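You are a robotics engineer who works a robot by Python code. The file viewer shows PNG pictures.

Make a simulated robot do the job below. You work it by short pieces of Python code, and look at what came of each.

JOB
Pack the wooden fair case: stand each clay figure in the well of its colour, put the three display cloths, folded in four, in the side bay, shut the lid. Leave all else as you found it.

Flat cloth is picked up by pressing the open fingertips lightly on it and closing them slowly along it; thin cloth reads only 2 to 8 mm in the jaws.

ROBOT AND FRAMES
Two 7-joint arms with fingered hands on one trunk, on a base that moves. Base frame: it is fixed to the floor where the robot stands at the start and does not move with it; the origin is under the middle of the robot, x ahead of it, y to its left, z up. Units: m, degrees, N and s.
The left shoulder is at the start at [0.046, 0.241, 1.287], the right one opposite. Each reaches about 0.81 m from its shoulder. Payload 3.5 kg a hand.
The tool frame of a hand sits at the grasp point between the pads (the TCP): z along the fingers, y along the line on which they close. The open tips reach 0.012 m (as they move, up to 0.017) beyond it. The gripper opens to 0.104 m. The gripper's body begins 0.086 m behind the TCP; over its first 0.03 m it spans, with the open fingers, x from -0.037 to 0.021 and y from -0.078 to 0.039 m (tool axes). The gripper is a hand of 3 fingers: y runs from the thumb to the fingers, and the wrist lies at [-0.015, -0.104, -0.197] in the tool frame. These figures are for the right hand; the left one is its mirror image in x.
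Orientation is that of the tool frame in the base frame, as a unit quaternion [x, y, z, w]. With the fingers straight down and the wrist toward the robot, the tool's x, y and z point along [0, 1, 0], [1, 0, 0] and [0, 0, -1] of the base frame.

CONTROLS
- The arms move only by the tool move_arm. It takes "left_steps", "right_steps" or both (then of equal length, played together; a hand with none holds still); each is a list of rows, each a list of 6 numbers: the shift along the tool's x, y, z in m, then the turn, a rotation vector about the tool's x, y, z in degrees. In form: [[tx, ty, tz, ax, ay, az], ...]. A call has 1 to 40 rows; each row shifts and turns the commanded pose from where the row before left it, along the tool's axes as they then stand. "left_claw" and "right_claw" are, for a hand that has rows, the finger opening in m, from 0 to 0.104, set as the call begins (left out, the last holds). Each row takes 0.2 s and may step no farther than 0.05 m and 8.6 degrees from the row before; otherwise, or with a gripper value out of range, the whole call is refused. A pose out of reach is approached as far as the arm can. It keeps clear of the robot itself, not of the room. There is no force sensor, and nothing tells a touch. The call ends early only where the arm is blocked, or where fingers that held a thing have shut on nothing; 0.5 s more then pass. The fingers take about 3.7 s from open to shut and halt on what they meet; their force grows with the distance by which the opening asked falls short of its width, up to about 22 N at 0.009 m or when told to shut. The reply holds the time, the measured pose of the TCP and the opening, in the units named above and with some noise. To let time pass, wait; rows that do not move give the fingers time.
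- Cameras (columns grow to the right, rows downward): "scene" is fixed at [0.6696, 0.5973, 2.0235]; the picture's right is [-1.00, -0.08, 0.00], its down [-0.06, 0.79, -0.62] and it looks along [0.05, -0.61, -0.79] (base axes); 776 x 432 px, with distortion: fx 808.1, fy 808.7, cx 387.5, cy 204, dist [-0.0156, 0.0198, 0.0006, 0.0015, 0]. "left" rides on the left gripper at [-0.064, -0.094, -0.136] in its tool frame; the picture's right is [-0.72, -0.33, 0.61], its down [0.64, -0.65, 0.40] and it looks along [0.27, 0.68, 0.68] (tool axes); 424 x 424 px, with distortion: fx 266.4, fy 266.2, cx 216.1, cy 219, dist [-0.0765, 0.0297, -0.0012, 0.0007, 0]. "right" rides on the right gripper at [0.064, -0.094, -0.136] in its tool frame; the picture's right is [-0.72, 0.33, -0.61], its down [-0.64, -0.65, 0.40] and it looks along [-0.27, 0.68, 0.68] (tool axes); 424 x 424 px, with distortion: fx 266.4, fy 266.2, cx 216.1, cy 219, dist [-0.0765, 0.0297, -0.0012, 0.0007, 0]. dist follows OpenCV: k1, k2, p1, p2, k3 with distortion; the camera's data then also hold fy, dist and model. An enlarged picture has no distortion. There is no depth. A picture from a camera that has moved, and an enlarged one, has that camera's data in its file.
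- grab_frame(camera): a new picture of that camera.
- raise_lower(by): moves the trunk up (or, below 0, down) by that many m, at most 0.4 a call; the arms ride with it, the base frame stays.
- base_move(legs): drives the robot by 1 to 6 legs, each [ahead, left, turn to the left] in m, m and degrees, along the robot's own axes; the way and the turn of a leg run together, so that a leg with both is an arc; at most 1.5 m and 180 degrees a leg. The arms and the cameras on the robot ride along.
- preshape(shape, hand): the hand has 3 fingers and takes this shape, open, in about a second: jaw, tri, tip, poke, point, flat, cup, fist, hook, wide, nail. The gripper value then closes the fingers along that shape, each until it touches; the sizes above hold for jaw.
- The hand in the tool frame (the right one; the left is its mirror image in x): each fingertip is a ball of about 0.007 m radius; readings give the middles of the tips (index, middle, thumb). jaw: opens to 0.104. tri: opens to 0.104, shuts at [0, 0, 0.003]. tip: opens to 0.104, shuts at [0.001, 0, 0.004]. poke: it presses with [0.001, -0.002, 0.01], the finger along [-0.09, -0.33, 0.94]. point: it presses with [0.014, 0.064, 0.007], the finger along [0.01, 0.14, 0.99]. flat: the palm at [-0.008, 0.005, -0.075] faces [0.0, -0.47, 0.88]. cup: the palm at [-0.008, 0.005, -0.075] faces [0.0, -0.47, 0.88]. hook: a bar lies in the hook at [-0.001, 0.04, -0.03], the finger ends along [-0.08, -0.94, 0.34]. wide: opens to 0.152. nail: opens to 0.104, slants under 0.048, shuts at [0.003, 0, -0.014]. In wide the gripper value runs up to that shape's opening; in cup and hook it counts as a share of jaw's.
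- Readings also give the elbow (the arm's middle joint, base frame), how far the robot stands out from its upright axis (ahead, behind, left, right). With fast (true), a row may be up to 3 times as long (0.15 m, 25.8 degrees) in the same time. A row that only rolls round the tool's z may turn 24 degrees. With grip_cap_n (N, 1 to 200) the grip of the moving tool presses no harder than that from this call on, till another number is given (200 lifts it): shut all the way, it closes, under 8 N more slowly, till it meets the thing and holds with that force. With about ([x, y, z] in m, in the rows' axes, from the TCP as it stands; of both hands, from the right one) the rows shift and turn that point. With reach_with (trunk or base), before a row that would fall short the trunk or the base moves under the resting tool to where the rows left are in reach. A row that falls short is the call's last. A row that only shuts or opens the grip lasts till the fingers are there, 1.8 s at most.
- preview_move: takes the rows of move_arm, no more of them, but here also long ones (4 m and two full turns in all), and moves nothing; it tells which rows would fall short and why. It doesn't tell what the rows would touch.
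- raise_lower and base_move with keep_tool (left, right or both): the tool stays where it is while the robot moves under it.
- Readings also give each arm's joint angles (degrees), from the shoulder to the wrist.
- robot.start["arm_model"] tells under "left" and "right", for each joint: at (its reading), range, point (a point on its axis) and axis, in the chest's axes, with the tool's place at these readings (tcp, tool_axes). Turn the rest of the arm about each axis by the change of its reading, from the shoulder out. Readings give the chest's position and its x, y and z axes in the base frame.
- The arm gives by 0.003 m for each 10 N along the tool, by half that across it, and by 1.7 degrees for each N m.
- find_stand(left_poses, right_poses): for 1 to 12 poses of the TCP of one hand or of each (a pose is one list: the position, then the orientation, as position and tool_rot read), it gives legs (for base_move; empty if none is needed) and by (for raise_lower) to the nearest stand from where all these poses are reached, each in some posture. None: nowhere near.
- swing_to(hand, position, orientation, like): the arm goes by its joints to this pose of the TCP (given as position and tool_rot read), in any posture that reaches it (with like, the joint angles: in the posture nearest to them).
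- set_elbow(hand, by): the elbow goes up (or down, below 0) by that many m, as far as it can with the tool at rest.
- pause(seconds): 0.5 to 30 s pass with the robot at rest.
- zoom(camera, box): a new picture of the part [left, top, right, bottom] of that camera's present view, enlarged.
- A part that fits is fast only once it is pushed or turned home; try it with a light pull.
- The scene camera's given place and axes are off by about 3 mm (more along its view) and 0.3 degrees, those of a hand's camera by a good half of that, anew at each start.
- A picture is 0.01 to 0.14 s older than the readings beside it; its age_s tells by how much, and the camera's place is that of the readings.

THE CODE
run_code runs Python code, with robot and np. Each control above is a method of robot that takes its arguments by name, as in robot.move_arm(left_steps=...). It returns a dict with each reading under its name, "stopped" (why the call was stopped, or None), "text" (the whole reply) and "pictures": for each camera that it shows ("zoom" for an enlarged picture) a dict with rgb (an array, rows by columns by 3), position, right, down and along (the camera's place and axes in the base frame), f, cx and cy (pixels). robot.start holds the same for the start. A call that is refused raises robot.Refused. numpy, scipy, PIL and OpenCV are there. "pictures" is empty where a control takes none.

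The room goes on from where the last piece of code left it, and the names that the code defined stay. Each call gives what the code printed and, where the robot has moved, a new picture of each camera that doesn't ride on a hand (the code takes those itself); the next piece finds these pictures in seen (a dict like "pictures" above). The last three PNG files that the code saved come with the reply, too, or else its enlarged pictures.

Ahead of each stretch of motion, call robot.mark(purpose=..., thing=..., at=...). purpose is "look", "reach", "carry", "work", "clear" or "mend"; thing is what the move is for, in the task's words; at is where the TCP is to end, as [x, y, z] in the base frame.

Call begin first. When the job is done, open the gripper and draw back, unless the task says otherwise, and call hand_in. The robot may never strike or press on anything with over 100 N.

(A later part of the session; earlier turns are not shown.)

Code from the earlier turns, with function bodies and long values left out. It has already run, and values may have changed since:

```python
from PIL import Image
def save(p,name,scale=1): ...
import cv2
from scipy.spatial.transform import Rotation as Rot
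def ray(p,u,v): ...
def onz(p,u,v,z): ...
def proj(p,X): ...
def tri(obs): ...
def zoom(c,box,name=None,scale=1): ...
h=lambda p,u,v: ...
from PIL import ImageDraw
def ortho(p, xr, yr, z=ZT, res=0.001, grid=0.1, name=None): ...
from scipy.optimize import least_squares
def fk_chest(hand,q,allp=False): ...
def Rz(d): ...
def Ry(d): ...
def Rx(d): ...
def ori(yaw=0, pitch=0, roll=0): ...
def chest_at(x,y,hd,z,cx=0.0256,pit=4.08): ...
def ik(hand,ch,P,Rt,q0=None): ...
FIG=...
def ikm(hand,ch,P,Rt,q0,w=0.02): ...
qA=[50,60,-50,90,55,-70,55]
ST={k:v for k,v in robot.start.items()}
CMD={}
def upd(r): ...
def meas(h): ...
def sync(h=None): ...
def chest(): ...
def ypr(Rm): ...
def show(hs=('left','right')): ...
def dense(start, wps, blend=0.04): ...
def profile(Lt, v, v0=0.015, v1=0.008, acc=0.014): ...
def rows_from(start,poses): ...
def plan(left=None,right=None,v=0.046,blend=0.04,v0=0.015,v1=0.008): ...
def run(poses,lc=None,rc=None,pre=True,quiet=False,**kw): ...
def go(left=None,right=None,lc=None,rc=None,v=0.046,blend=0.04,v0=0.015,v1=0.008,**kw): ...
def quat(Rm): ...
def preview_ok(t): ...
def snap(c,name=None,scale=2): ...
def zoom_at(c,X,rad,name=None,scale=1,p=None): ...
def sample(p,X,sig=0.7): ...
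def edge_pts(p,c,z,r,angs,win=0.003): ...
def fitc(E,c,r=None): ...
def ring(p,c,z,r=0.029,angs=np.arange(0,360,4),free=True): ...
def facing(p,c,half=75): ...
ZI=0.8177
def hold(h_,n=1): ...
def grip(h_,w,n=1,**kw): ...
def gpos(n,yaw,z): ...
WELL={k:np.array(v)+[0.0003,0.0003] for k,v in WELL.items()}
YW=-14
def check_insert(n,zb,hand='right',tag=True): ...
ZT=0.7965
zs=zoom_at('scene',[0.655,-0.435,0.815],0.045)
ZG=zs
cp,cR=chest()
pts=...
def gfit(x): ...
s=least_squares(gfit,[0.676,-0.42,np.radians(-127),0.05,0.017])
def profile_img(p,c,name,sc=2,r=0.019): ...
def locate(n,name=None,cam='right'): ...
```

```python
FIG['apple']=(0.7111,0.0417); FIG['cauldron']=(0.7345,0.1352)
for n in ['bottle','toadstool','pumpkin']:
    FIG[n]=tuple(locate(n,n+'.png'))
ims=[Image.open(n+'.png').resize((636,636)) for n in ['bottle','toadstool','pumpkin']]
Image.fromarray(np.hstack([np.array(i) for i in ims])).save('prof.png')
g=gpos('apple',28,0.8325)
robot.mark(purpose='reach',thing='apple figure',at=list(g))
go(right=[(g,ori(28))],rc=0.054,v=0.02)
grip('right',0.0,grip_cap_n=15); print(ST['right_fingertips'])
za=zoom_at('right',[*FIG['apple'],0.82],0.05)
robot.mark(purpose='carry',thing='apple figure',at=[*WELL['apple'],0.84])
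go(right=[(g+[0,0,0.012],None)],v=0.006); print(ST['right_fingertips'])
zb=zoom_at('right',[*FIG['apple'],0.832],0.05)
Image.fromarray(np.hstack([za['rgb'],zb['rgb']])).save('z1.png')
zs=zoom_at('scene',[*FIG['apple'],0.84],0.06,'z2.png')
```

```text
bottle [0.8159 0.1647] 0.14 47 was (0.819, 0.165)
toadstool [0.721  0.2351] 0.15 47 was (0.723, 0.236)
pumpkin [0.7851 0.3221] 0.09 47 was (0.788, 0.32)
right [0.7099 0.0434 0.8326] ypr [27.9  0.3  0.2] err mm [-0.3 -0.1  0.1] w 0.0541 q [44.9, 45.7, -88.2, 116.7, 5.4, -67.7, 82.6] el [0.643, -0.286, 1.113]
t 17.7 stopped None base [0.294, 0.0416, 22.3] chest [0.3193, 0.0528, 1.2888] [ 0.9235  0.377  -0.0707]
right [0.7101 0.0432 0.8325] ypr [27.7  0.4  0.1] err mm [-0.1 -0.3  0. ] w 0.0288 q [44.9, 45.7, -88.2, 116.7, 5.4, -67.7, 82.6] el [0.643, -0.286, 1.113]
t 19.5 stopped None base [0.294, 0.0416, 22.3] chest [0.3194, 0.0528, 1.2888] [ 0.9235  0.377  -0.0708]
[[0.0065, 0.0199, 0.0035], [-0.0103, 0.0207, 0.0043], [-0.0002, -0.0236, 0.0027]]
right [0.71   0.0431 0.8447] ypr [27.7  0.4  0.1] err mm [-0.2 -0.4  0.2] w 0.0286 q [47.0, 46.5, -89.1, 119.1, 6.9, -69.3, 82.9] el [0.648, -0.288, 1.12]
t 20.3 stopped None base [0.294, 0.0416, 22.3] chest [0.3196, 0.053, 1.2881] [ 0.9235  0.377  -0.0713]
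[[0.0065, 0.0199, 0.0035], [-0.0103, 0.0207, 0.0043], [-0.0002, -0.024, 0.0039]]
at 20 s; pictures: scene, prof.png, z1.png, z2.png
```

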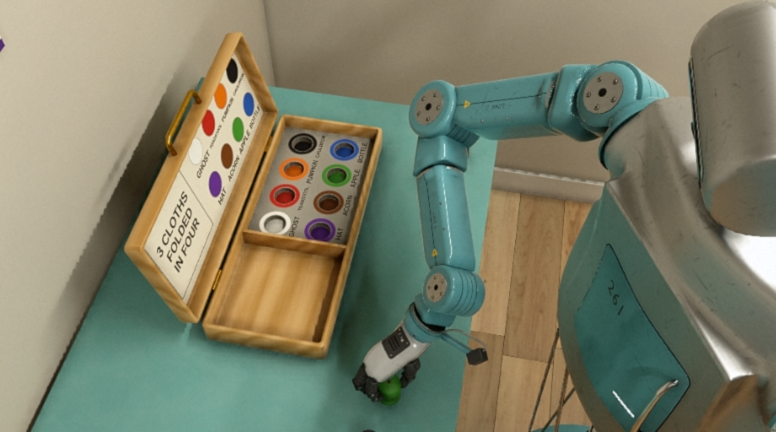

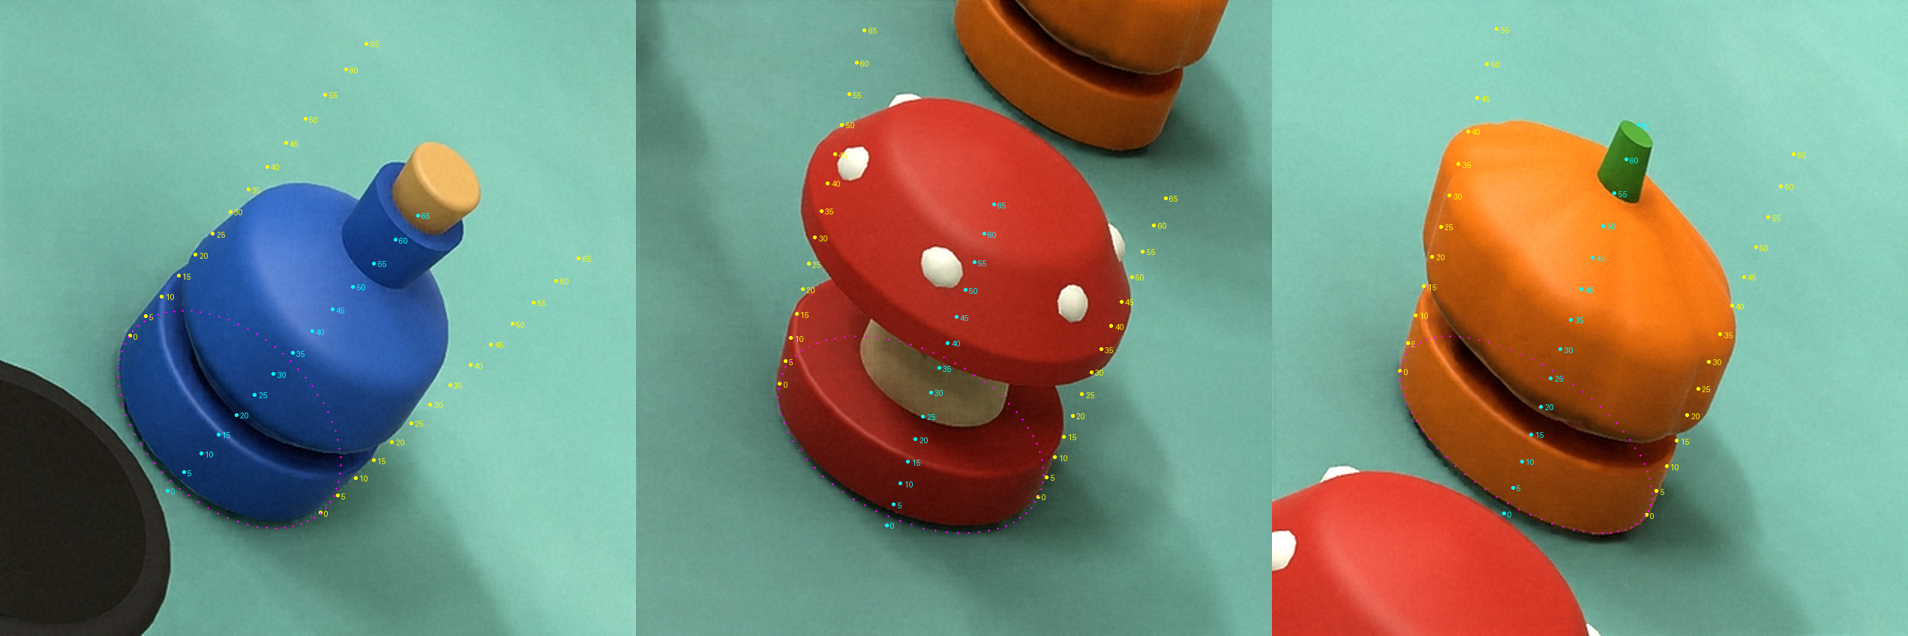

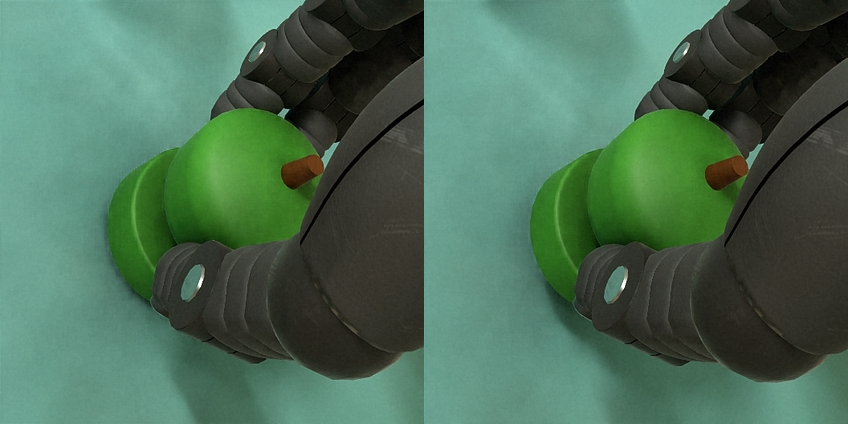

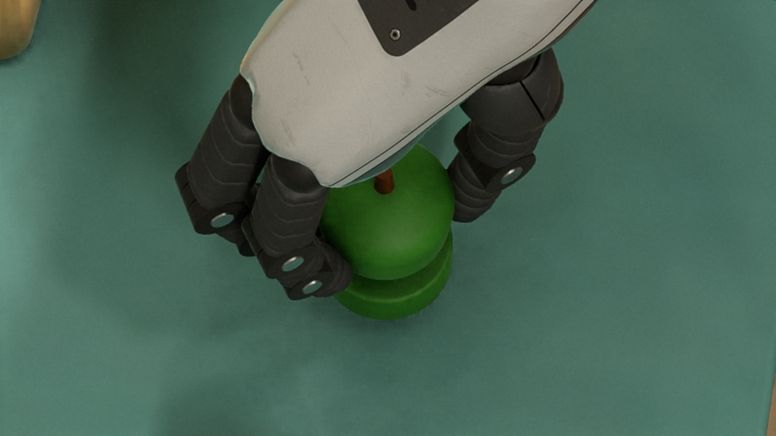

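```python
def base_in_tool(p,guess,zb):
    x,e,k=ring(p,guess,zb,0.019,facing(p,guess,70)[:32] if False else facing(p,guess,70),free=False)
    P,Rm=meas('right'); t=Rm.T@(np.r_[x,zb-0.002]-P); print('base',x,round(e*1000,2),k,'tool',t); return t
tb=base_in_tool(zb,FIG['apple'],ZT+0.014)
xs,e,k=ring(zs,np.array(FIG['apple'])+[0.002,-0.002],ZT+0.014,0.019,facing(zs,FIG['apple'],70),free=False); print('scene',xs-[0.002,-0.0017],e,k)
def carry(n,tb,yaw=YW,hover=0.005,via=None,v=0.04):
    Rm=ori(yaw); tw=np.r_[WELL[n],ZI+hover]-Rm@tb
    zc=0.872+tb[2]+0.005
    p0=CMD['right'][0]
    wps=[([p0[0],p0[1],zc],None)]+(via or [])+[([tw[0],tw[1],zc],Rm),(tw,None)]
    go(right=wps,blend=0.035,v=v,v0=0.01); print(ST['right_fingertips'])
    return tw
tw=carry('apple',tb)
s=check_insert('apple',ZI+0.007)
```

```text
base [0.7118 0.0407] 0.07 45 tool [-0.003   0.0002  0.0362]
scene [0.7106 0.0406] 8.57256200260774e-06 46
right [ 0.8491 -0.4021  0.8587] ypr [-14.    0.2   0.1] err mm [-0.3 -0.  -0.2] w 0.0286 q [38.2, 89.6, -82.6, 89.3, 24.7, -22.8, 93.7] el [0.561, -0.434, 1.264]
t 24.2 stopped None base [0.294, 0.0416, 22.3] chest [0.3194, 0.0528, 1.289] [ 0.9235  0.377  -0.0707]
[[0.0065, 0.0199, 0.0035], [-0.0103, 0.0207, 0.0043], [0.0, -0.0228, 0.0028]]
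hand ring [ 0.8492 -0.4047] 0.13 73 base [ 0.8484 -0.4057] 0.08 45 diff mm [-0.82 -1.04]
scene ring [ 0.8503 -0.4053] 0.08 74 base [ 0.8485 -0.4075] 0.04 47 diff mm [-1.8  -2.22]
offset mm, dz [-2.33  0.69  3.49] res [ 0.02 -0.01 -0.02  0.01]
at 24 s; pictures: scene, ins.png
```

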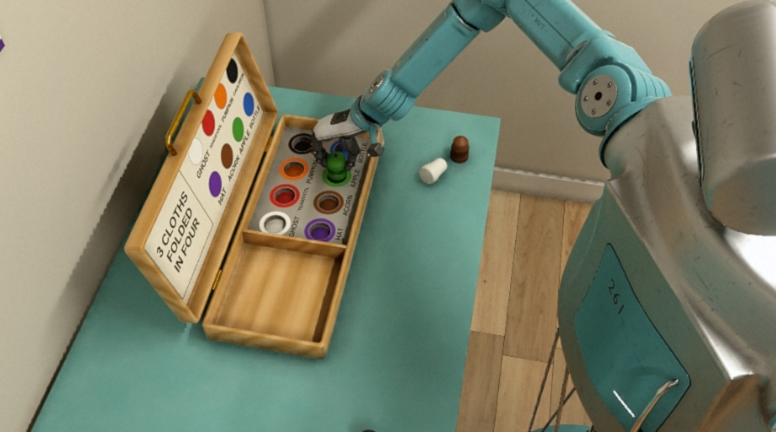

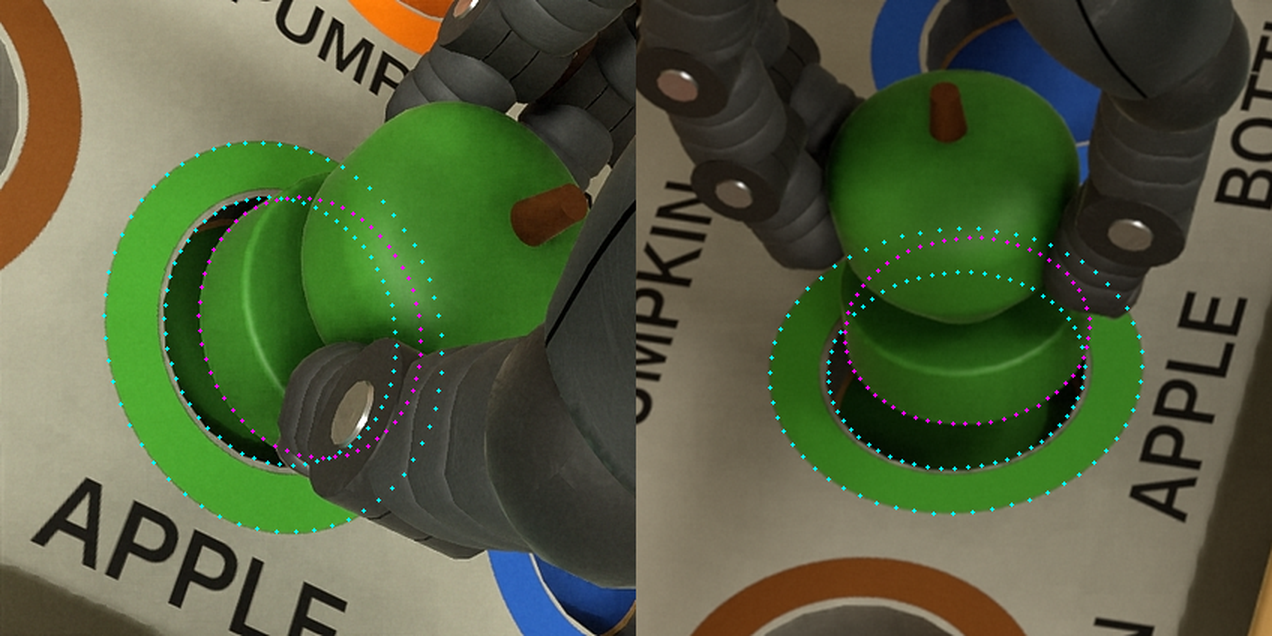

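```python
def lower_in(s,depth):
    p=CMD['right'][0]-np.r_[s[0],s[1],0]
    go(right=[(p-[0,0,0.002],None),(p-[0,0,depth],None)],v=0.006,blend=0.001); print(ST['right_fingertips'])
def two(X,name='z1.png',rad=0.05):
    a=zoom_at('right',X,rad)['rgb']; b=zoom_at('scene',X,rad)['rgb'][:424,176:600]
    Image.fromarray(np.hstack([a,b])).resize((1272,636),Image.LANCZOS).save(name)
lower_in(np.array([-0.002,0.0006]),0.020)
two([*WELL['apple'],0.83])
```

```text
right [ 0.851  -0.4032  0.8394] ypr [-14.    0.2   0. ] err mm [-0.4 -0.5  0.5] w 0.0286 q [36.8, 86.5, -82.9, 85.5, 21.2, -21.5, 97.0] el [0.568, -0.429, 1.25]
t 25.4 stopped None base [0.294, 0.0416, 22.3] chest [0.3194, 0.0528, 1.289] [ 0.9235  0.377  -0.0707]
[[0.0065, 0.0199, 0.0035], [-0.0103, 0.0207, 0.0043], [0.0, -0.0228, 0.0028]]
at 25 s; pictures: scene, z1.png
```

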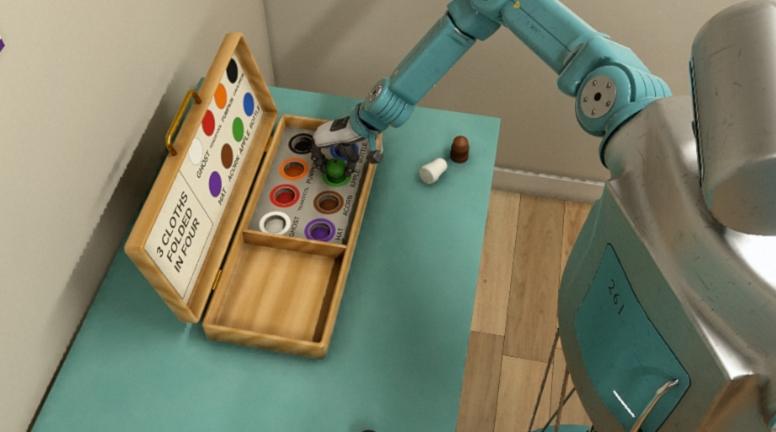

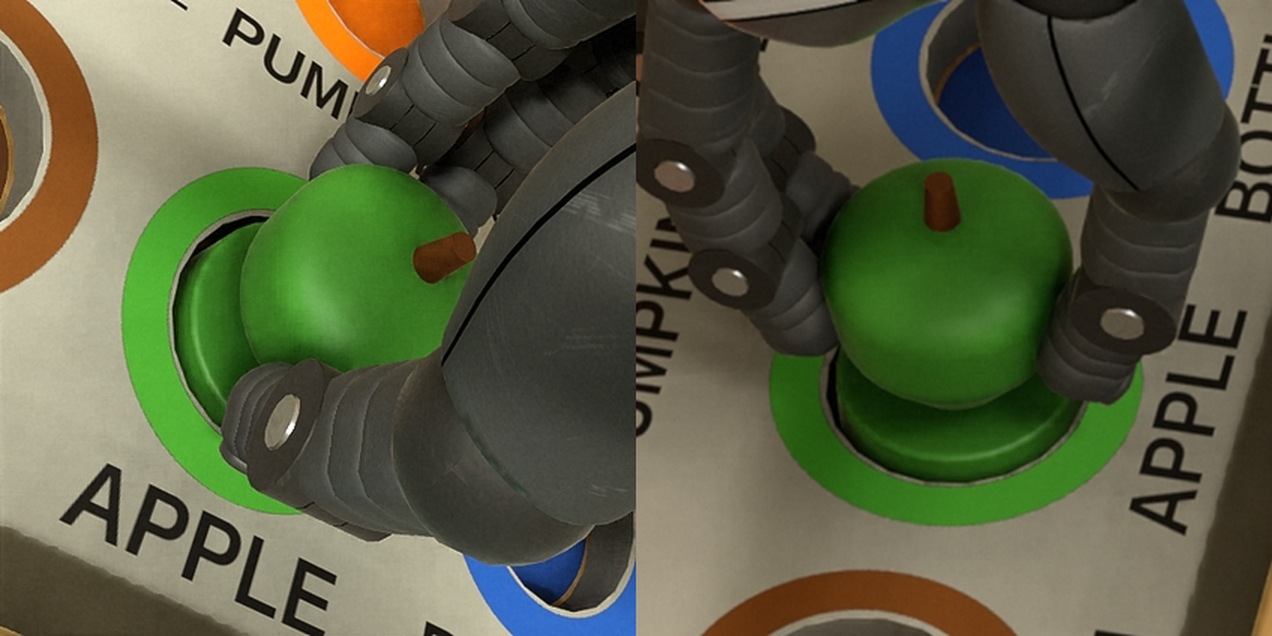

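```python
def release(n,w=0.052,dz=0.0015):
    p=CMD['right'][0]
    robot.mark(purpose='clear',thing=n+' figure',at=[p[0],p[1],0.90])
    k=int(np.ceil((w-ST['right_gripper_width'])/0.028/0.2*0.8))
    run({'right':[(p-[0,0,dz*min(1,(i+1)/2)],CMD['right'][1]) for i in range(max(2,k))]},rc=w,quiet=True)
def fetch(n,yaw,h,w,via=None,ztr=0.905):
    g=gpos(n,yaw,ZT+h+0.004); p=CMD['right'][0]
    robot.mark(purpose='reach',thing=n+' figure',at=list(g))
    go(right=[([p[0],p[1],ztr],None)]+(via or [])+[([g[0],g[1],ztr],ori(yaw)),(g,None)],rc=w,blend=0.03,v0=0.012,v1=0.006)
    grip('right',0.0,grip_cap_n=15); print(ST['right_fingertips'])
    p=zoom_at('right',[*FIG[n],0.82],0.05,'z1.png',2)
    return base_in_tool(p,FIG[n],ZT+0.002)
release('apple')
tb=fetch('cauldron',48,0.026,0.060)
zs=zoom_at('scene',[*WELL['apple'],0.83],0.06,'z2.png')
```

```text
right [0.7316 0.1362 0.8262] ypr [48.1  0.1 -0.1] err mm [-1.4 -0.3 -0.3] w 0.0587 q [52.9, 33.4, -89.6, 100.3, 18.1, -52.6, 61.3] el [0.669, -0.218, 1.111]
t 31.5 stopped None base [0.294, 0.0416, 22.3] chest [0.3194, 0.0528, 1.2884] [ 0.9235  0.377  -0.071 ]
right [0.7318 0.136  0.8261] ypr [48.1  0.3 -0. ] err mm [-1.2 -0.5 -0.4] w 0.0319 q [52.9, 33.4, -89.6, 100.3, 18.1, -52.6, 61.3] el [0.669, -0.218, 1.111]
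t 33.2 stopped None base [0.294, 0.0416, 22.3] chest [0.3195, 0.0529, 1.2884] [ 0.9235  0.377  -0.071 ]
[[0.0059, 0.0207, 0.0039], [-0.0114, 0.0222, 0.0042], [0.0001, -0.0231, 0.002]]
base [0.7372 0.1354] 0.59 47 tool [-0.0044  0.003   0.0296]
at 33 s; pictures: scene, z1.png, z2.png
```

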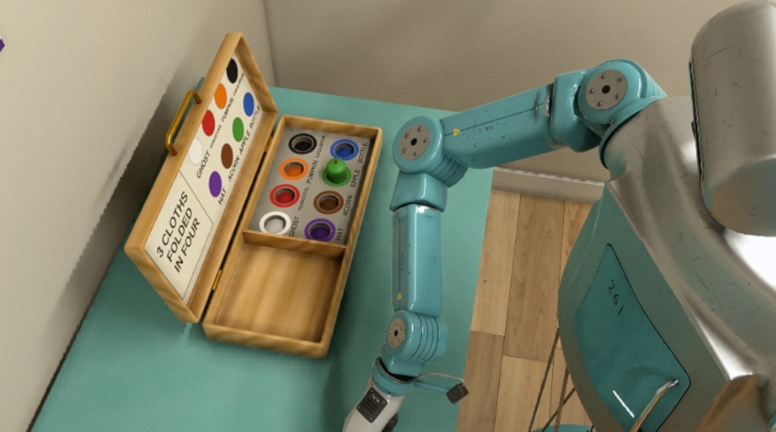

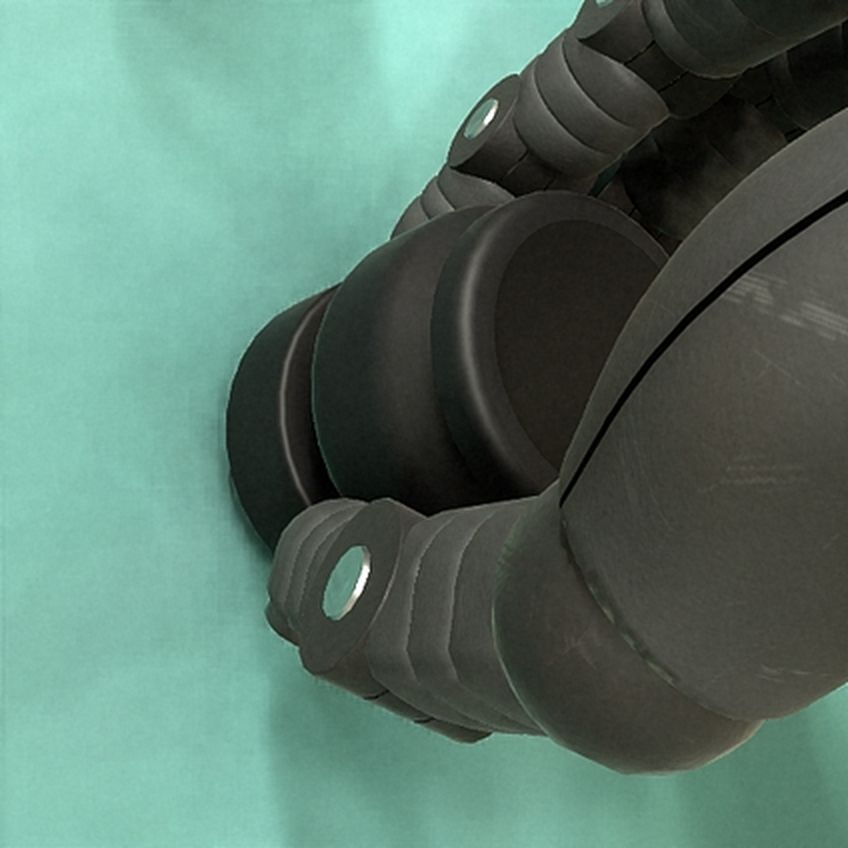

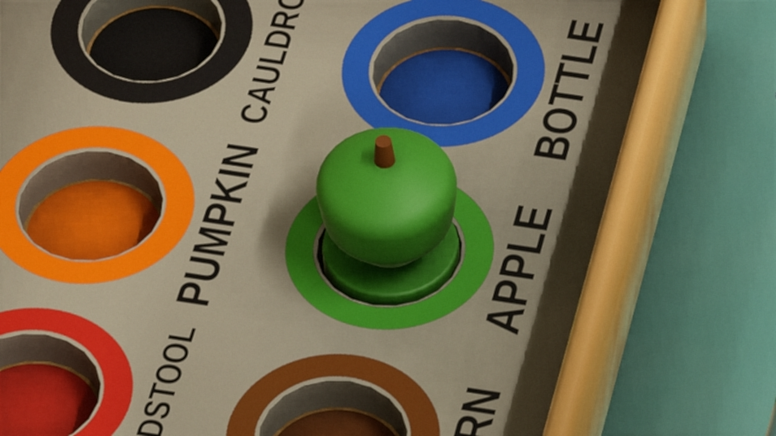

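```python
def nudge(h_,gp=0.6,gr=0.25):
    p,Rm=meas(h_); P,Q=CMD[h_]
    CMD[h_]=(P+gp*(p-P),Q@Rot.from_rotvec(gr*Rot.from_matrix(Q.T@Rm).as_rotvec()).as_matrix())
def ring2(p,c,z,r,angs,span=0.004):
    # best-contrast circle near c
    a=np.radians(angs); g=np.arange(-span,span+1e-9,0.00025); GX,GY=np.meshgrid(g,g,indexing='ij')
    def pts(rr): return np.stack([c[0]+GX[...,None]+rr*np.cos(a),c[1]+GY[...,None]+rr*np.sin(a),np.full(GX.shape+(len(a),),z)],-1)
    d=np.linalg.norm(np.nan_to_num(sample(p,pts(r+0.0003))-sample(p,pts(r-0.0003))),axis=-1)
    sc=np.sqrt(d).mean(-1); i=np.unravel_index(sc.argmax(),sc.shape); c2=np.array([c[0]+GX[i],c[1]+GY[i]])
    E=edge_pts(p,c2,z,r,angs,0.001)
    if len(E)<8: return c2,0.009,len(E)
    return fitc(E,c2,r)
def base_in_tool(p,guess,zb):
    an=facing(p,guess,75)[:38]
    x,e,k=ring2(p,guess,zb,0.019,an)
    P,Rm=meas('right'); t=Rm.T@(np.r_[x,zb-0.002]-P); print('base',x,round(e*1000,2),k,'tool',t)
    im=p['rgb'].copy(); a=np.radians(an)
    for u,v in proj(p,np.c_[x[0]+0.019*np.cos(a),x[1]+0.019*np.sin(a),np.full(len(a),zb)]): cv2.circle(im,(int(round(u)),int(round(v))),1,(255,0,255),-1)
    Image.fromarray(im).resize((636,636),Image.LANCZOS).save('grip.png')
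    return t
nudge('right')
p=zoom_at('right',[*FIG['cauldron'],0.82],0.05)
tb=base_in_tool(p,FIG['cauldron'],ZT+0.002)
```

```text
base [0.7379 0.1375] 0.13 37 tool [-0.0035  0.005   0.0296]
at 33 s; pictures: grip.png
```

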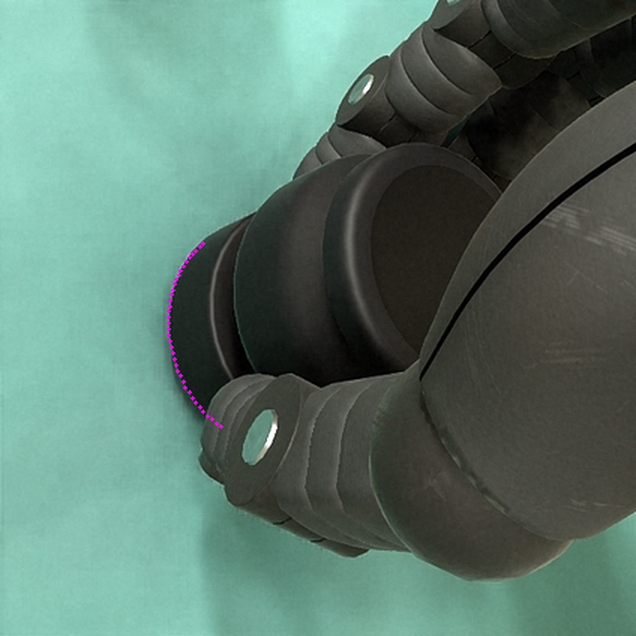

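```python
def check_insert(n,zb,hand='right'):
    c=WELL[n]; out={}
    for nm,cam,rad in (('hand',hand,0.05),('scene','scene',0.05)):
        p=zoom_at(cam,[*c,ZI+0.018],rad)
        g=c+(np.array([0.002,-0.0012]) if cam=='scene' else np.array([0.0003,0.0003]))
        xr,e,k=ring2(p,g,ZI,0.029,facing(p,c,115),0.002)
        xb,e2,k2=ring2(p,xr,zb,0.019,facing(p,c,75)[:38] if cam!='scene' else facing(p,c,70),0.005)
        d=p['position']-np.r_[c,ZI]
        out[nm]=(xb-xr,-d[:2]/d[2],p,xr,xb)
        print(nm,'ring',xr,round(e*1000,2),k,'base',xb,round(e2*1000,2),k2,'diff mm',np.round((xb-xr)*1000,2))
    A=np.vstack([np.c_[np.eye(2),out[k][1]] for k in out]); b=np.concatenate([out[k][0] for k in out])
    s=np.linalg.lstsq(A,b,rcond=None)[0]; print('offset mm, dz',np.round(s*1000,2),'res',np.round((A@s-b)*1000,2))
    ims=[]
    for k in out:
        p,xr,xb=out[k][2:]; im=p['rgb'].copy(); a=np.radians(np.arange(0,360,6))
        for cc,r,z,col in ((xr,0.029,ZI,(0,255,255)),(xr,0.020,ZI,(0,255,255)),(xb,0.019,zb,(255,0,255))):
            for u,v in proj(p,np.c_[cc[0]+r*np.cos(a),cc[1]+r*np.sin(a),np.full(len(a),z)]): cv2.circle(im,(int(round(u)),int(round(v))),1,col,-1)
        for zz in np.arange(0,0.061,0.01):
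            u,v=proj(p,[xb[0],xb[1],zb-0.002+zz])[0]; cv2.circle(im,(int(round(u)),int(round(v))),1,(255,255,0),-1)
        if im.shape[1]>500: im=im[:424,176:600]
        ims.append(im)
    Image.fromarray(np.hstack(ims)).resize((1526,763),Image.LANCZOS).save('ins.png')
    global LAST; LAST=out
    return s
tb=np.array([-0.003,0.002,0.0296])
robot.mark(purpose='carry',thing='cauldron figure',at=[*WELL['cauldron'],0.834])
def carry(n,tb,yaw=YW,hover=0.004,via=None,v=0.04,Rm=None):
    Rm=ori(yaw) if Rm is None else Rm; tw=np.r_[WELL[n],ZI+hover]-Rm@tb
    zc=0.882+tb[2]
    p0=CMD['right'][0]
    wps=[([p0[0],p0[1],zc],None)]+(via or [])+[([tw[0],tw[1],zc],Rm),(tw,None)]
    go(right=wps,blend=0.03,v=v,v0=0.006); print(ST['right_fingertips']); nudge('right')
    return tw
tw=carry('cauldron',tb,yaw=-16)
s=check_insert('cauldron',ZI+0.008)
```

```text
right [ 0.9269 -0.4785  0.8517] ypr [-16.    0.3  -0.4] err mm [ 0.8 -0.2  0.4] w 0.0313 q [46.1, 75.3, -83.4, 50.7, 93.7, -15.6, 19.7] el [0.603, -0.398, 1.211]
t 38.2 stopped None base [0.294, 0.0416, 22.3] chest [0.3196, 0.0529, 1.288] [ 0.9235  0.377  -0.0713]
[[0.0058, 0.0201, 0.0038], [-0.0114, 0.0222, 0.0042], [0.0002, -0.0231, 0.0029]]
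hand ring [ 0.9276 -0.4814] 0.09 74 base [ 0.9239 -0.4768] 0.04 38 diff mm [-3.7   4.62]
scene ring [ 0.9286 -0.4826] 0.04 76 base [ 0.9288 -0.4863] 0.1 47 diff mm [ 0.28 -3.68]
offset mm, dz [-5.46  8.68 11.4 ] res [ 3.3  -2.16 -3.3   2.16]
at 38 s; pictures: scene, ins.png
```

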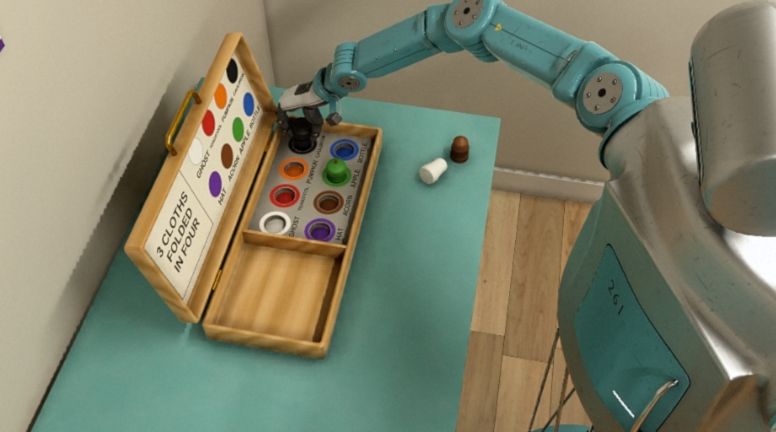

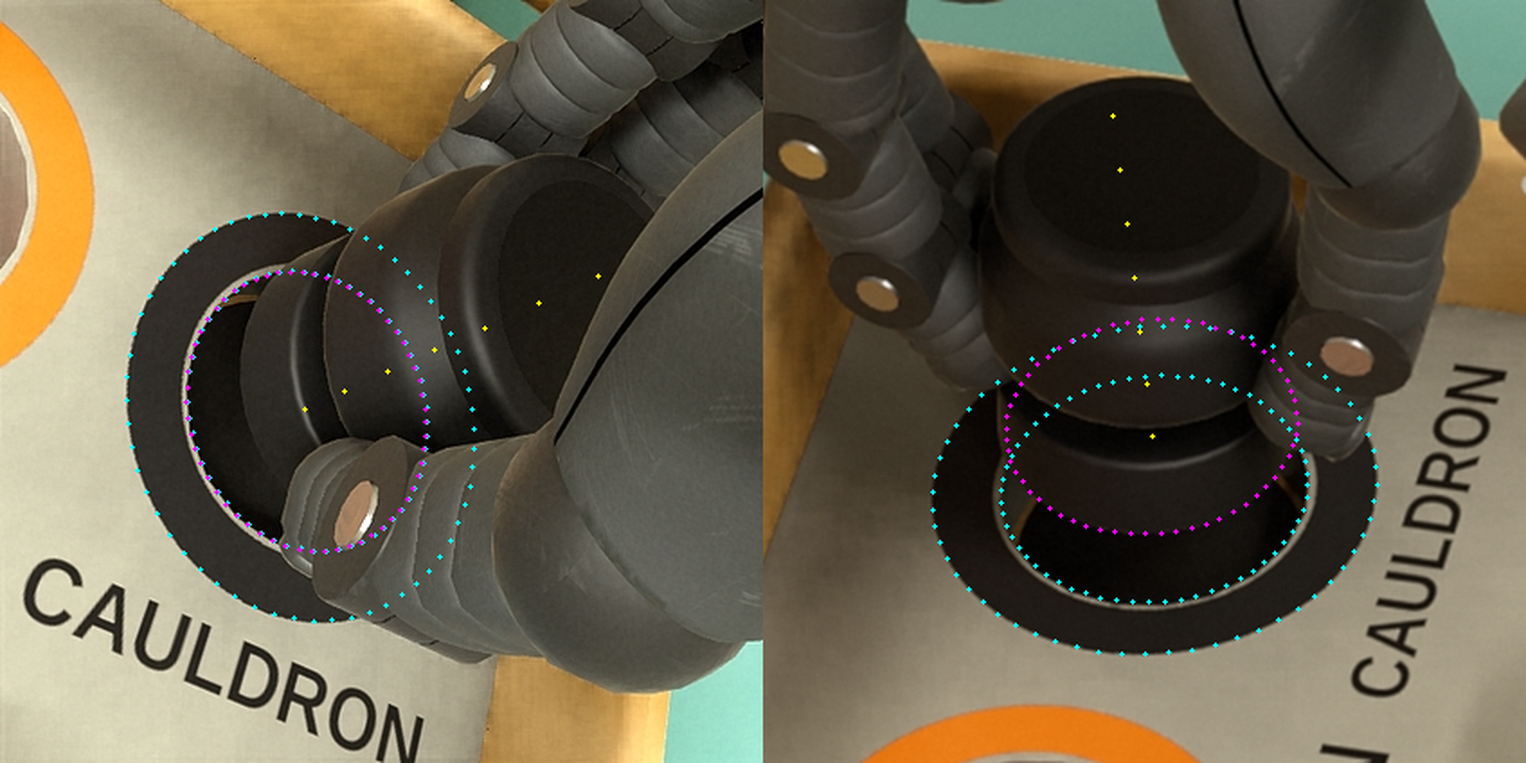

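```python
p,xr,xb=LAST['hand'][2:]
xb,e,k=ring2(p,xr+[0.002,-0.003],ZI+0.008,0.019,facing(p,xr,75)[:38],0.003); print(xb,e,k,(xb-xr)*1000)
A=np.vstack([np.c_[np.eye(2),LAST[k][1]] for k in LAST]); b=np.r_[xb-xr,LAST['scene'][0]]
s=np.linalg.lstsq(A,b,rcond=None)[0]; print(s*1000,(A@s-b)*1000)
```

```text
[ 0.9294 -0.4832] 0.0001359821623677926 37 [ 1.7944 -1.836 ]
[-0.829   1.3321  5.6816] [-0.1092  0.0714  0.1092 -0.0714]
at 38 s; pictures: none, as the robot has not moved
```

```python
def lower_in(s,depth,dR=None,bh=0.025):
    P,Q=CMD['right']; p=P-np.r_[s[0],s[1],0]
    if dR is not None:
        b=np.array([0,0,bh]); p=p-b+dR@b; Q=dR@Q
    go(right=[(p-[0,0,0.002],Q),(p-[0,0,depth],None)],v=0.006,blend=0.001); print(ST['right_fingertips'])
lower_in(s,0.021,Ry(3),0.022)
two([*WELL['cauldron'],0.83])
```

```text
right [ 0.9281 -0.4798  0.8328] ypr [-16.1  -2.5  -0.8] err mm [-0.5 -0.1  2.3] w 0.0313 q [43.8, 69.0, -78.0, 39.9, 104.4, -20.4, 4.4] el [0.615, -0.379, 1.187]
t 39.9 stopped None base [0.2939, 0.0416, 22.3] chest [0.3186, 0.0534, 1.288] [ 0.9236  0.3769 -0.0707]
[[0.0057, 0.0196, 0.003], [-0.0106, 0.0213, 0.0038], [0.0, -0.0239, 0.0023]]
at 40 s; pictures: scene, z1.png
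```

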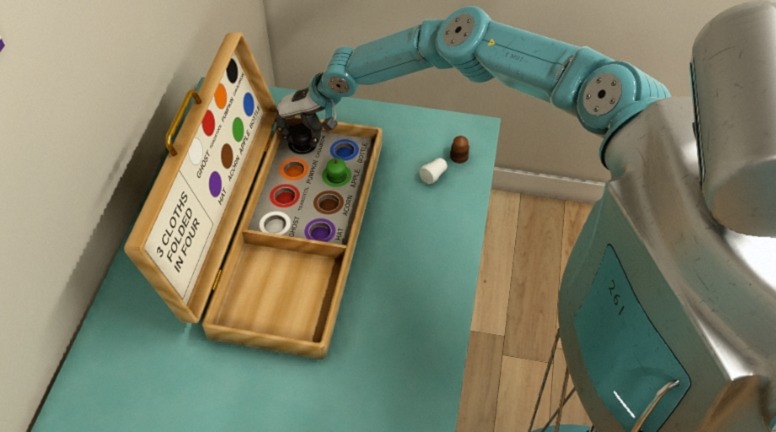

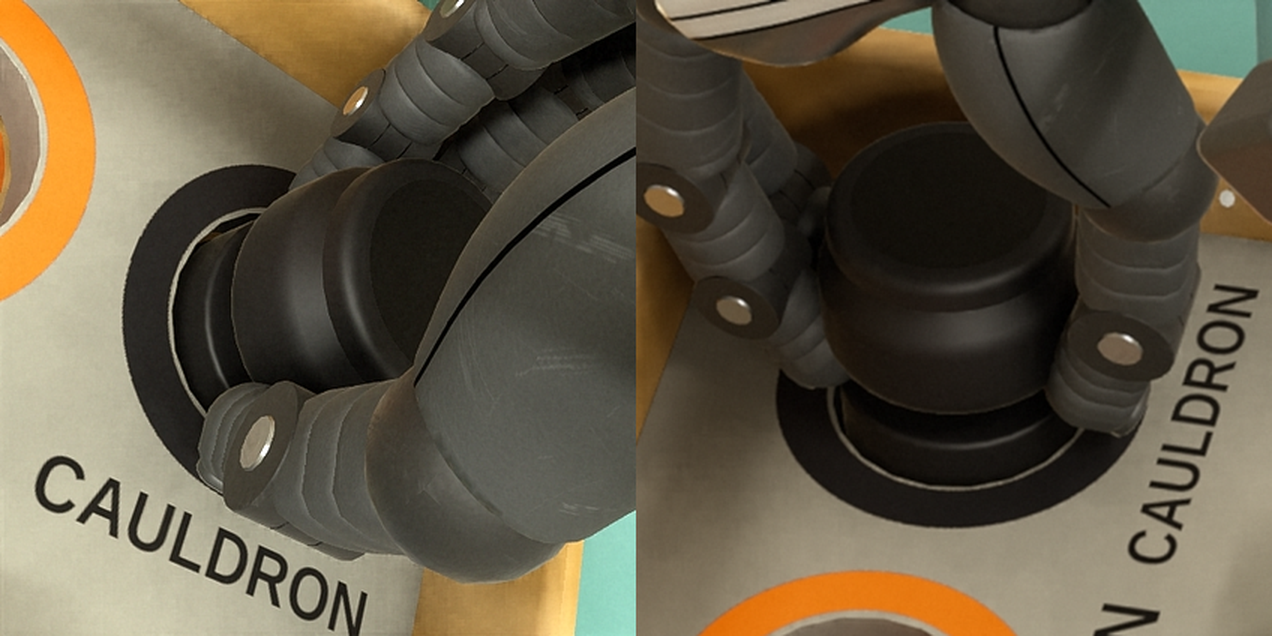

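```python
ZT=0.798
FIG['bottle']=(0.817,0.165)
def fetch(n,yaw,h,w,via=None,ztr=0.905,cap=15):
    g=gpos(n,yaw,ZT+h+0.004); p=CMD['right'][0]
    robot.mark(purpose='reach',thing=n+' figure',at=list(g))
    go(right=[([p[0],p[1],ztr],None)]+(via or [])+[([g[0],g[1],ztr],ori(yaw)),(g,None)],rc=w,blend=0.03,v0=0.012,v1=0.006); nudge('right')
    grip('right',0.0,grip_cap_n=cap); print(ST['right_fingertips'])
    p=zoom_at('right',[*FIG[n],0.82],0.05)
    return base_in_tool(p,FIG[n],ZT+0.002)
release('cauldron',0.052,-0.002)
tb=fetch('bottle',40,0.027,0.054)
zs=zoom_at('scene',[*WELL['cauldron'],0.83],0.06,'z2.png')
pr=snap('right','r.png')
```

```text
right [0.8157 0.1664 0.8295] ypr [40.1  0.  -0.1] err mm [-0.  -0.1  0.5] w 0.0538 q [58.7, 25.0, -87.7, 80.7, 27.1, -48.5, 58.3] el [0.683, -0.168, 1.122]
t 46.6 stopped None base [0.294, 0.0416, 22.3] chest [0.3195, 0.0529, 1.2879] [ 0.9235  0.377  -0.0712]
right [0.8159 0.1665 0.8302] ypr [40.1  0.  -0.1] err mm [0.2 0.  0.9] w 0.0281 q [58.8, 25.1, -87.6, 80.8, 27.1, -48.5, 58.4] el [0.684, -0.168, 1.122]
t 48.5 stopped None base [0.294, 0.0416, 22.3] chest [0.3195, 0.0529, 1.288] [ 0.9235  0.377  -0.0712]
[[0.0065, 0.0199, 0.0048], [-0.011, 0.0209, 0.0038], [-0.0001, -0.0225, 0.0024]]
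base [0.817  0.1652] 0.05 38 tool [-0.0017  0.      0.0322]
at 48 s; pictures: scene, grip.png, z2.png, r.png
```

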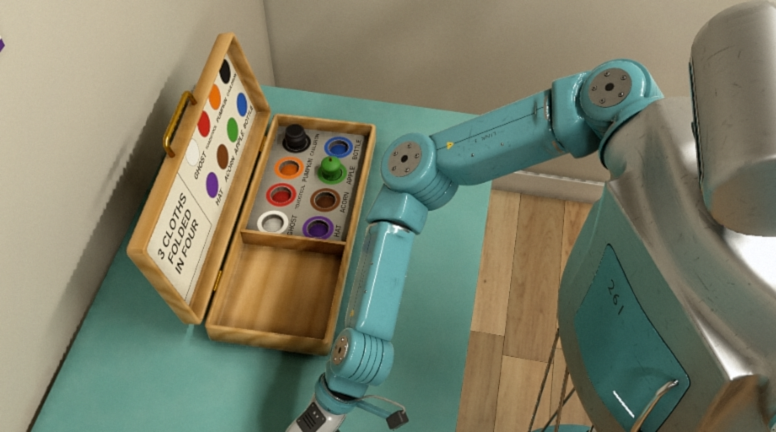

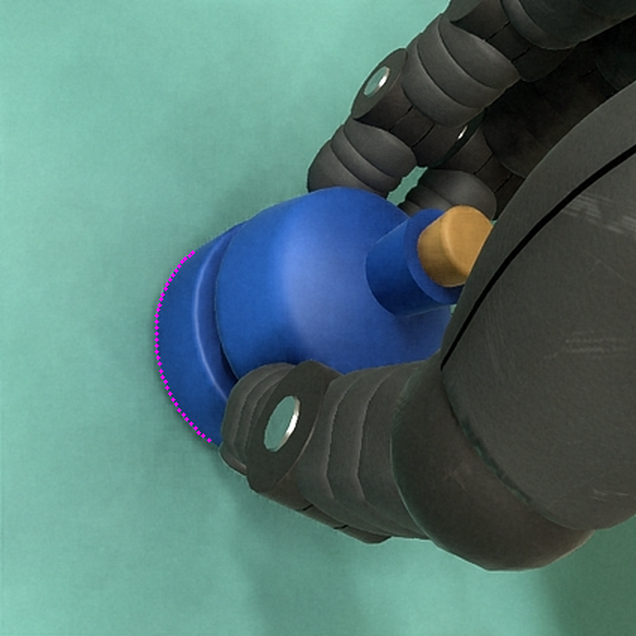

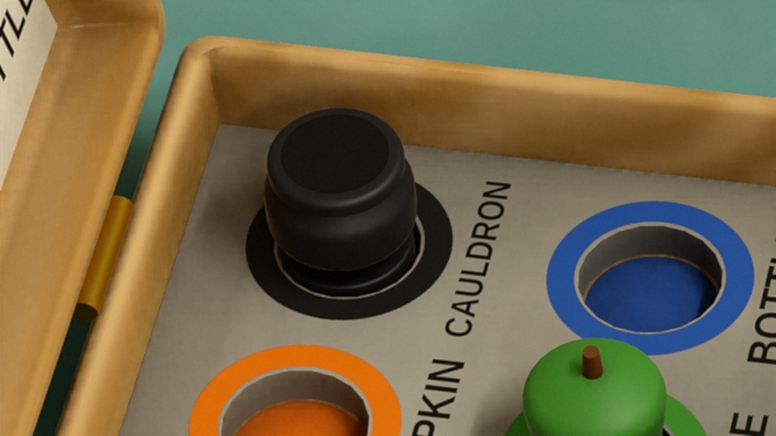

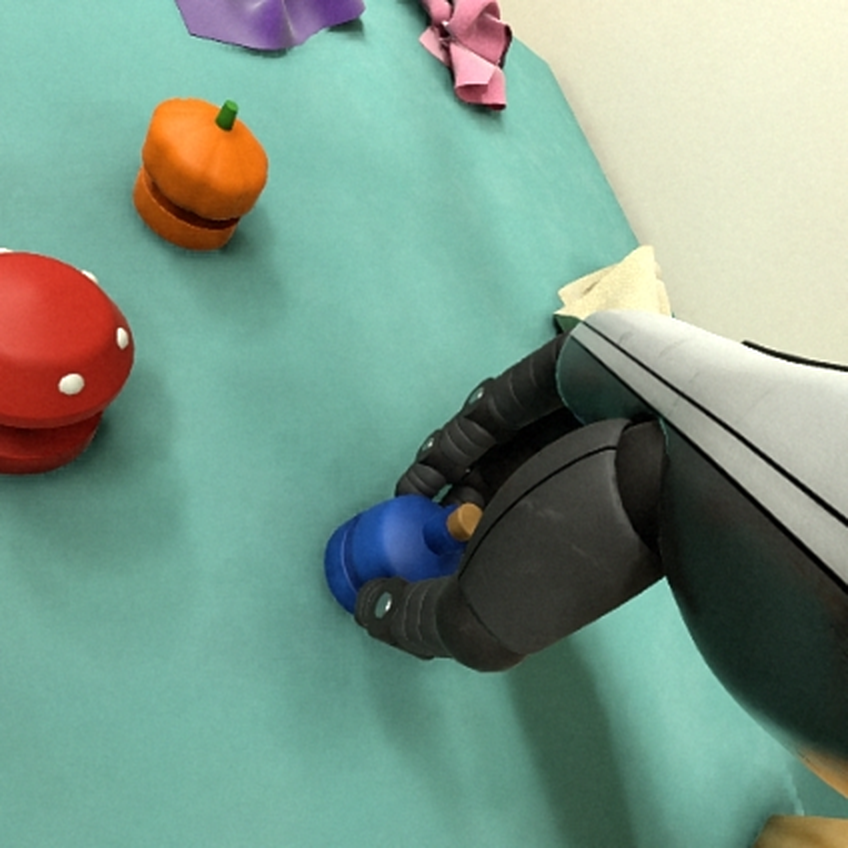

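```python
WELL0={k:v.copy() for k,v in WELL.items()}
SOFF=np.array([0.0017,-0.0014])
def wells_scene(names,span=0.014):
    src=[];dst=[]
    for n in names:
        p=zoom_at('scene',[*WELL[n],ZI],0.06)
        a=np.radians(np.arange(0,360,8)); g=np.arange(-span,span+1e-9,0.0007); GX,GY=np.meshgrid(g,g,indexing='ij'); c=WELL[n]+SOFF
        def pts(rr): return np.stack([c[0]+GX[...,None]+rr*np.cos(a),c[1]+GY[...,None]+rr*np.sin(a),np.full(GX.shape+(len(a),),ZI)],-1)
        d=np.linalg.norm(np.nan_to_num(sample(p,pts(0.0298))-sample(p,pts(0.0282))),axis=-1); sc=np.sqrt(d).mean(-1); i=np.unravel_index(sc.argmax(),sc.shape)
        x,e,k=ring2(p,c+[GX[i],GY[i]],ZI,0.029,np.arange(0,360,4),0.001); print(n,x-SOFF,'moved mm',np.round((x-SOFF-WELL[n])*1000,1),round(e*1000,2),k)
        src.append(WELL0[n]);dst.append(x-SOFF)
    src=np.array(src);dst=np.array(dst); a=src-src.mean(0);b=dst-dst.mean(0)
    th=np.arctan2((a[:,0]*b[:,1]-a[:,1]*b[:,0]).sum(),(a*b).sum()); M=np.array([[np.cos(th),-np.sin(th)],[np.sin(th),np.cos(th)]])
    for n in WELL: WELL[n]=M@(WELL0[n]-src.mean(0))+dst.mean(0)
    print('turn',np.degrees(th)); return np.degrees(th)
dth=wells_scene(['ghost','toadstool','pumpkin','acorn','hat','bottle']); print(WELL)
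for n,yaw in (('pumpkin',-47),('toadstool',-47),('bottle',-8)):
    q,e,m,el=ikm('right',chest(),[*WELL[n],0.838],ori(yaw),qA); print(n,np.round(q),round(e,4),round(m),el.round(2))
zs=zoom_at('scene',[0.9,-0.38,0.83],0.11); ortho(zs,(0.77,1.05),(-0.56,-0.2),z=0.85,res=0.0003,grid=0.02,name='o1.png');
```

```text
ghost [ 0.9537 -0.2802] moved mm [ 4.9 -1.9] 0.05 85
toadstool [ 0.9489 -0.348 ] moved mm [ 7.3 -1.9] 0.03 90
pumpkin [ 0.9443 -0.4158] moved mm [ 9.9 -1.9] 0.03 90
acorn [ 0.863  -0.3419] moved mm [ 6.9 -4.7] 0.02 90
hat [ 0.8677 -0.274 ] moved mm [ 4.4 -4.6] 0.05 86
bottle [ 0.8536 -0.4775] moved mm [11.9 -4.7] 0.03 85
turn 2.0123220864214932
{'ghost': array([ 0.9537, -0.2798]), 'toadstool': array([ 0.9489, -0.3478]), 'pumpkin': array([ 0.9441, -0.4159]), 'cauldron': array([ 0.9392, -0.4839]), 'hat': array([ 0.8679, -0.2739]), 'acorn': array([ 0.8631, -0.3419]), 'apple': array([ 0.8583, -0.41  ]), 'bottle': array([ 0.8535, -0.478 ])}
pumpkin [ 34.  64. -51.  58.  37. -50.  81.] 0.0 56 [ 0.61 -0.37  1.16]
toadstool [ 37.  60. -52.  66.  31. -60.  88.] 0.0 55 [ 0.62 -0.35  1.15]
bottle [ 12.  85. -59.  67.  96.  -4.  14.] 0.0 62 [ 0.56 -0.43  1.24]
at 48 s; pictures: o1.png
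```

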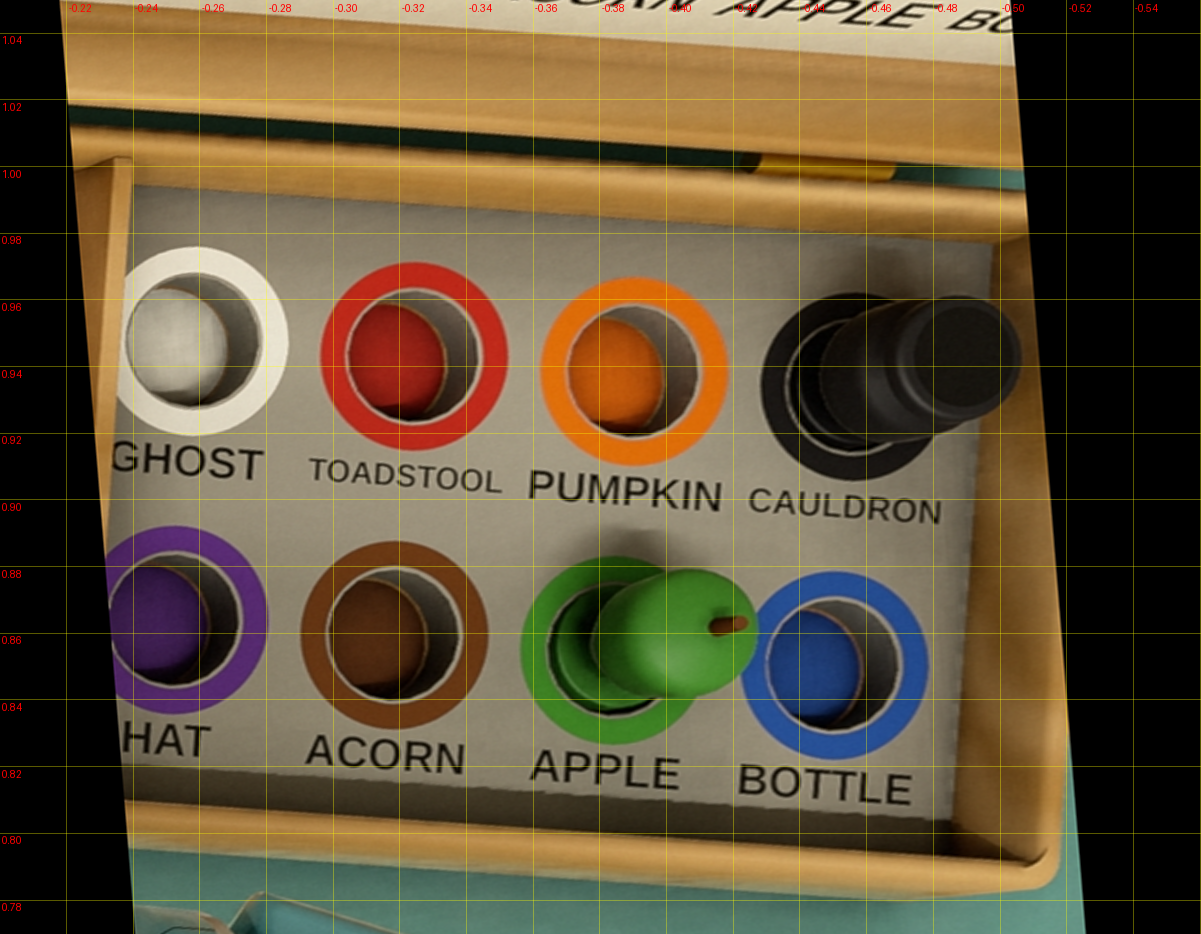

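```python
def lift_check(n,tb):
    robot.mark(purpose='carry',thing=n+' figure',at=[*WELL[n],0.836])
    w0=ST['right_gripper_width']
    go(right=[(CMD['right'][0]+[0,0,0.010],None)],v=0.005,quiet=True); print(ST['right_gripper_width'],ST['right_fingertips'])
    p=zoom_at('right',[*FIG[n],0.83],0.05); P,Rm=meas('right')
    t=base_in_tool(p,FIG[n],P[2]-tb[2]+0.002)
    ok=np.linalg.norm(t[:2]-tb[:2])<0.002 and abs(ST['right_gripper_width']-w0)<0.0015 and not ST['stopped']
    print('holds',ok); return ok,t
ok,t=lift_check('bottle',tb)
if ok:
    tw=carry('bottle',t+[0,-0.0018,0],yaw=-8)
    s=check_insert('bottle',ZI+0.007)
```

```text
0.0278 [[0.0065, 0.0199, 0.0048], [-0.011, 0.0209, 0.0038], [-0.0001, -0.0225, 0.0024]]
base [0.8162 0.1649] 0.04 38 tool [-0.0016 -0.0003  0.0322]
holds True
right [ 0.8557 -0.4763  0.8542] ypr [-8.2  0.2  0. ] err mm [-0.1  0.3  0.3] w 0.0272 q [36.8, 88.2, -85.4, 70.6, 85.1, -3.9, 28.5] el [0.563, -0.432, 1.255]
t 54.4 stopped None base [0.294, 0.0416, 22.3] chest [0.3195, 0.0528, 1.2879] [ 0.9235  0.377  -0.0712]
[[0.0061, 0.0194, 0.005], [-0.0112, 0.019, 0.0043], [-0.0001, -0.0225, 0.0024]]
hand ring [ 0.8546 -0.4776] 0.09 75 base [ 0.851 -0.474] 0.06 38 diff mm [-3.6   3.59]
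scene ring [ 0.8553 -0.4789] 0.06 74 base [ 0.8539 -0.4786] 0.04 47 diff mm [-1.34  0.23]
offset mm, dz [-3.21  3.5   2.35] res [ 1.52 -1.17 -1.52  1.17]
at 54 s; pictures: scene, grip.png, ins.png
```

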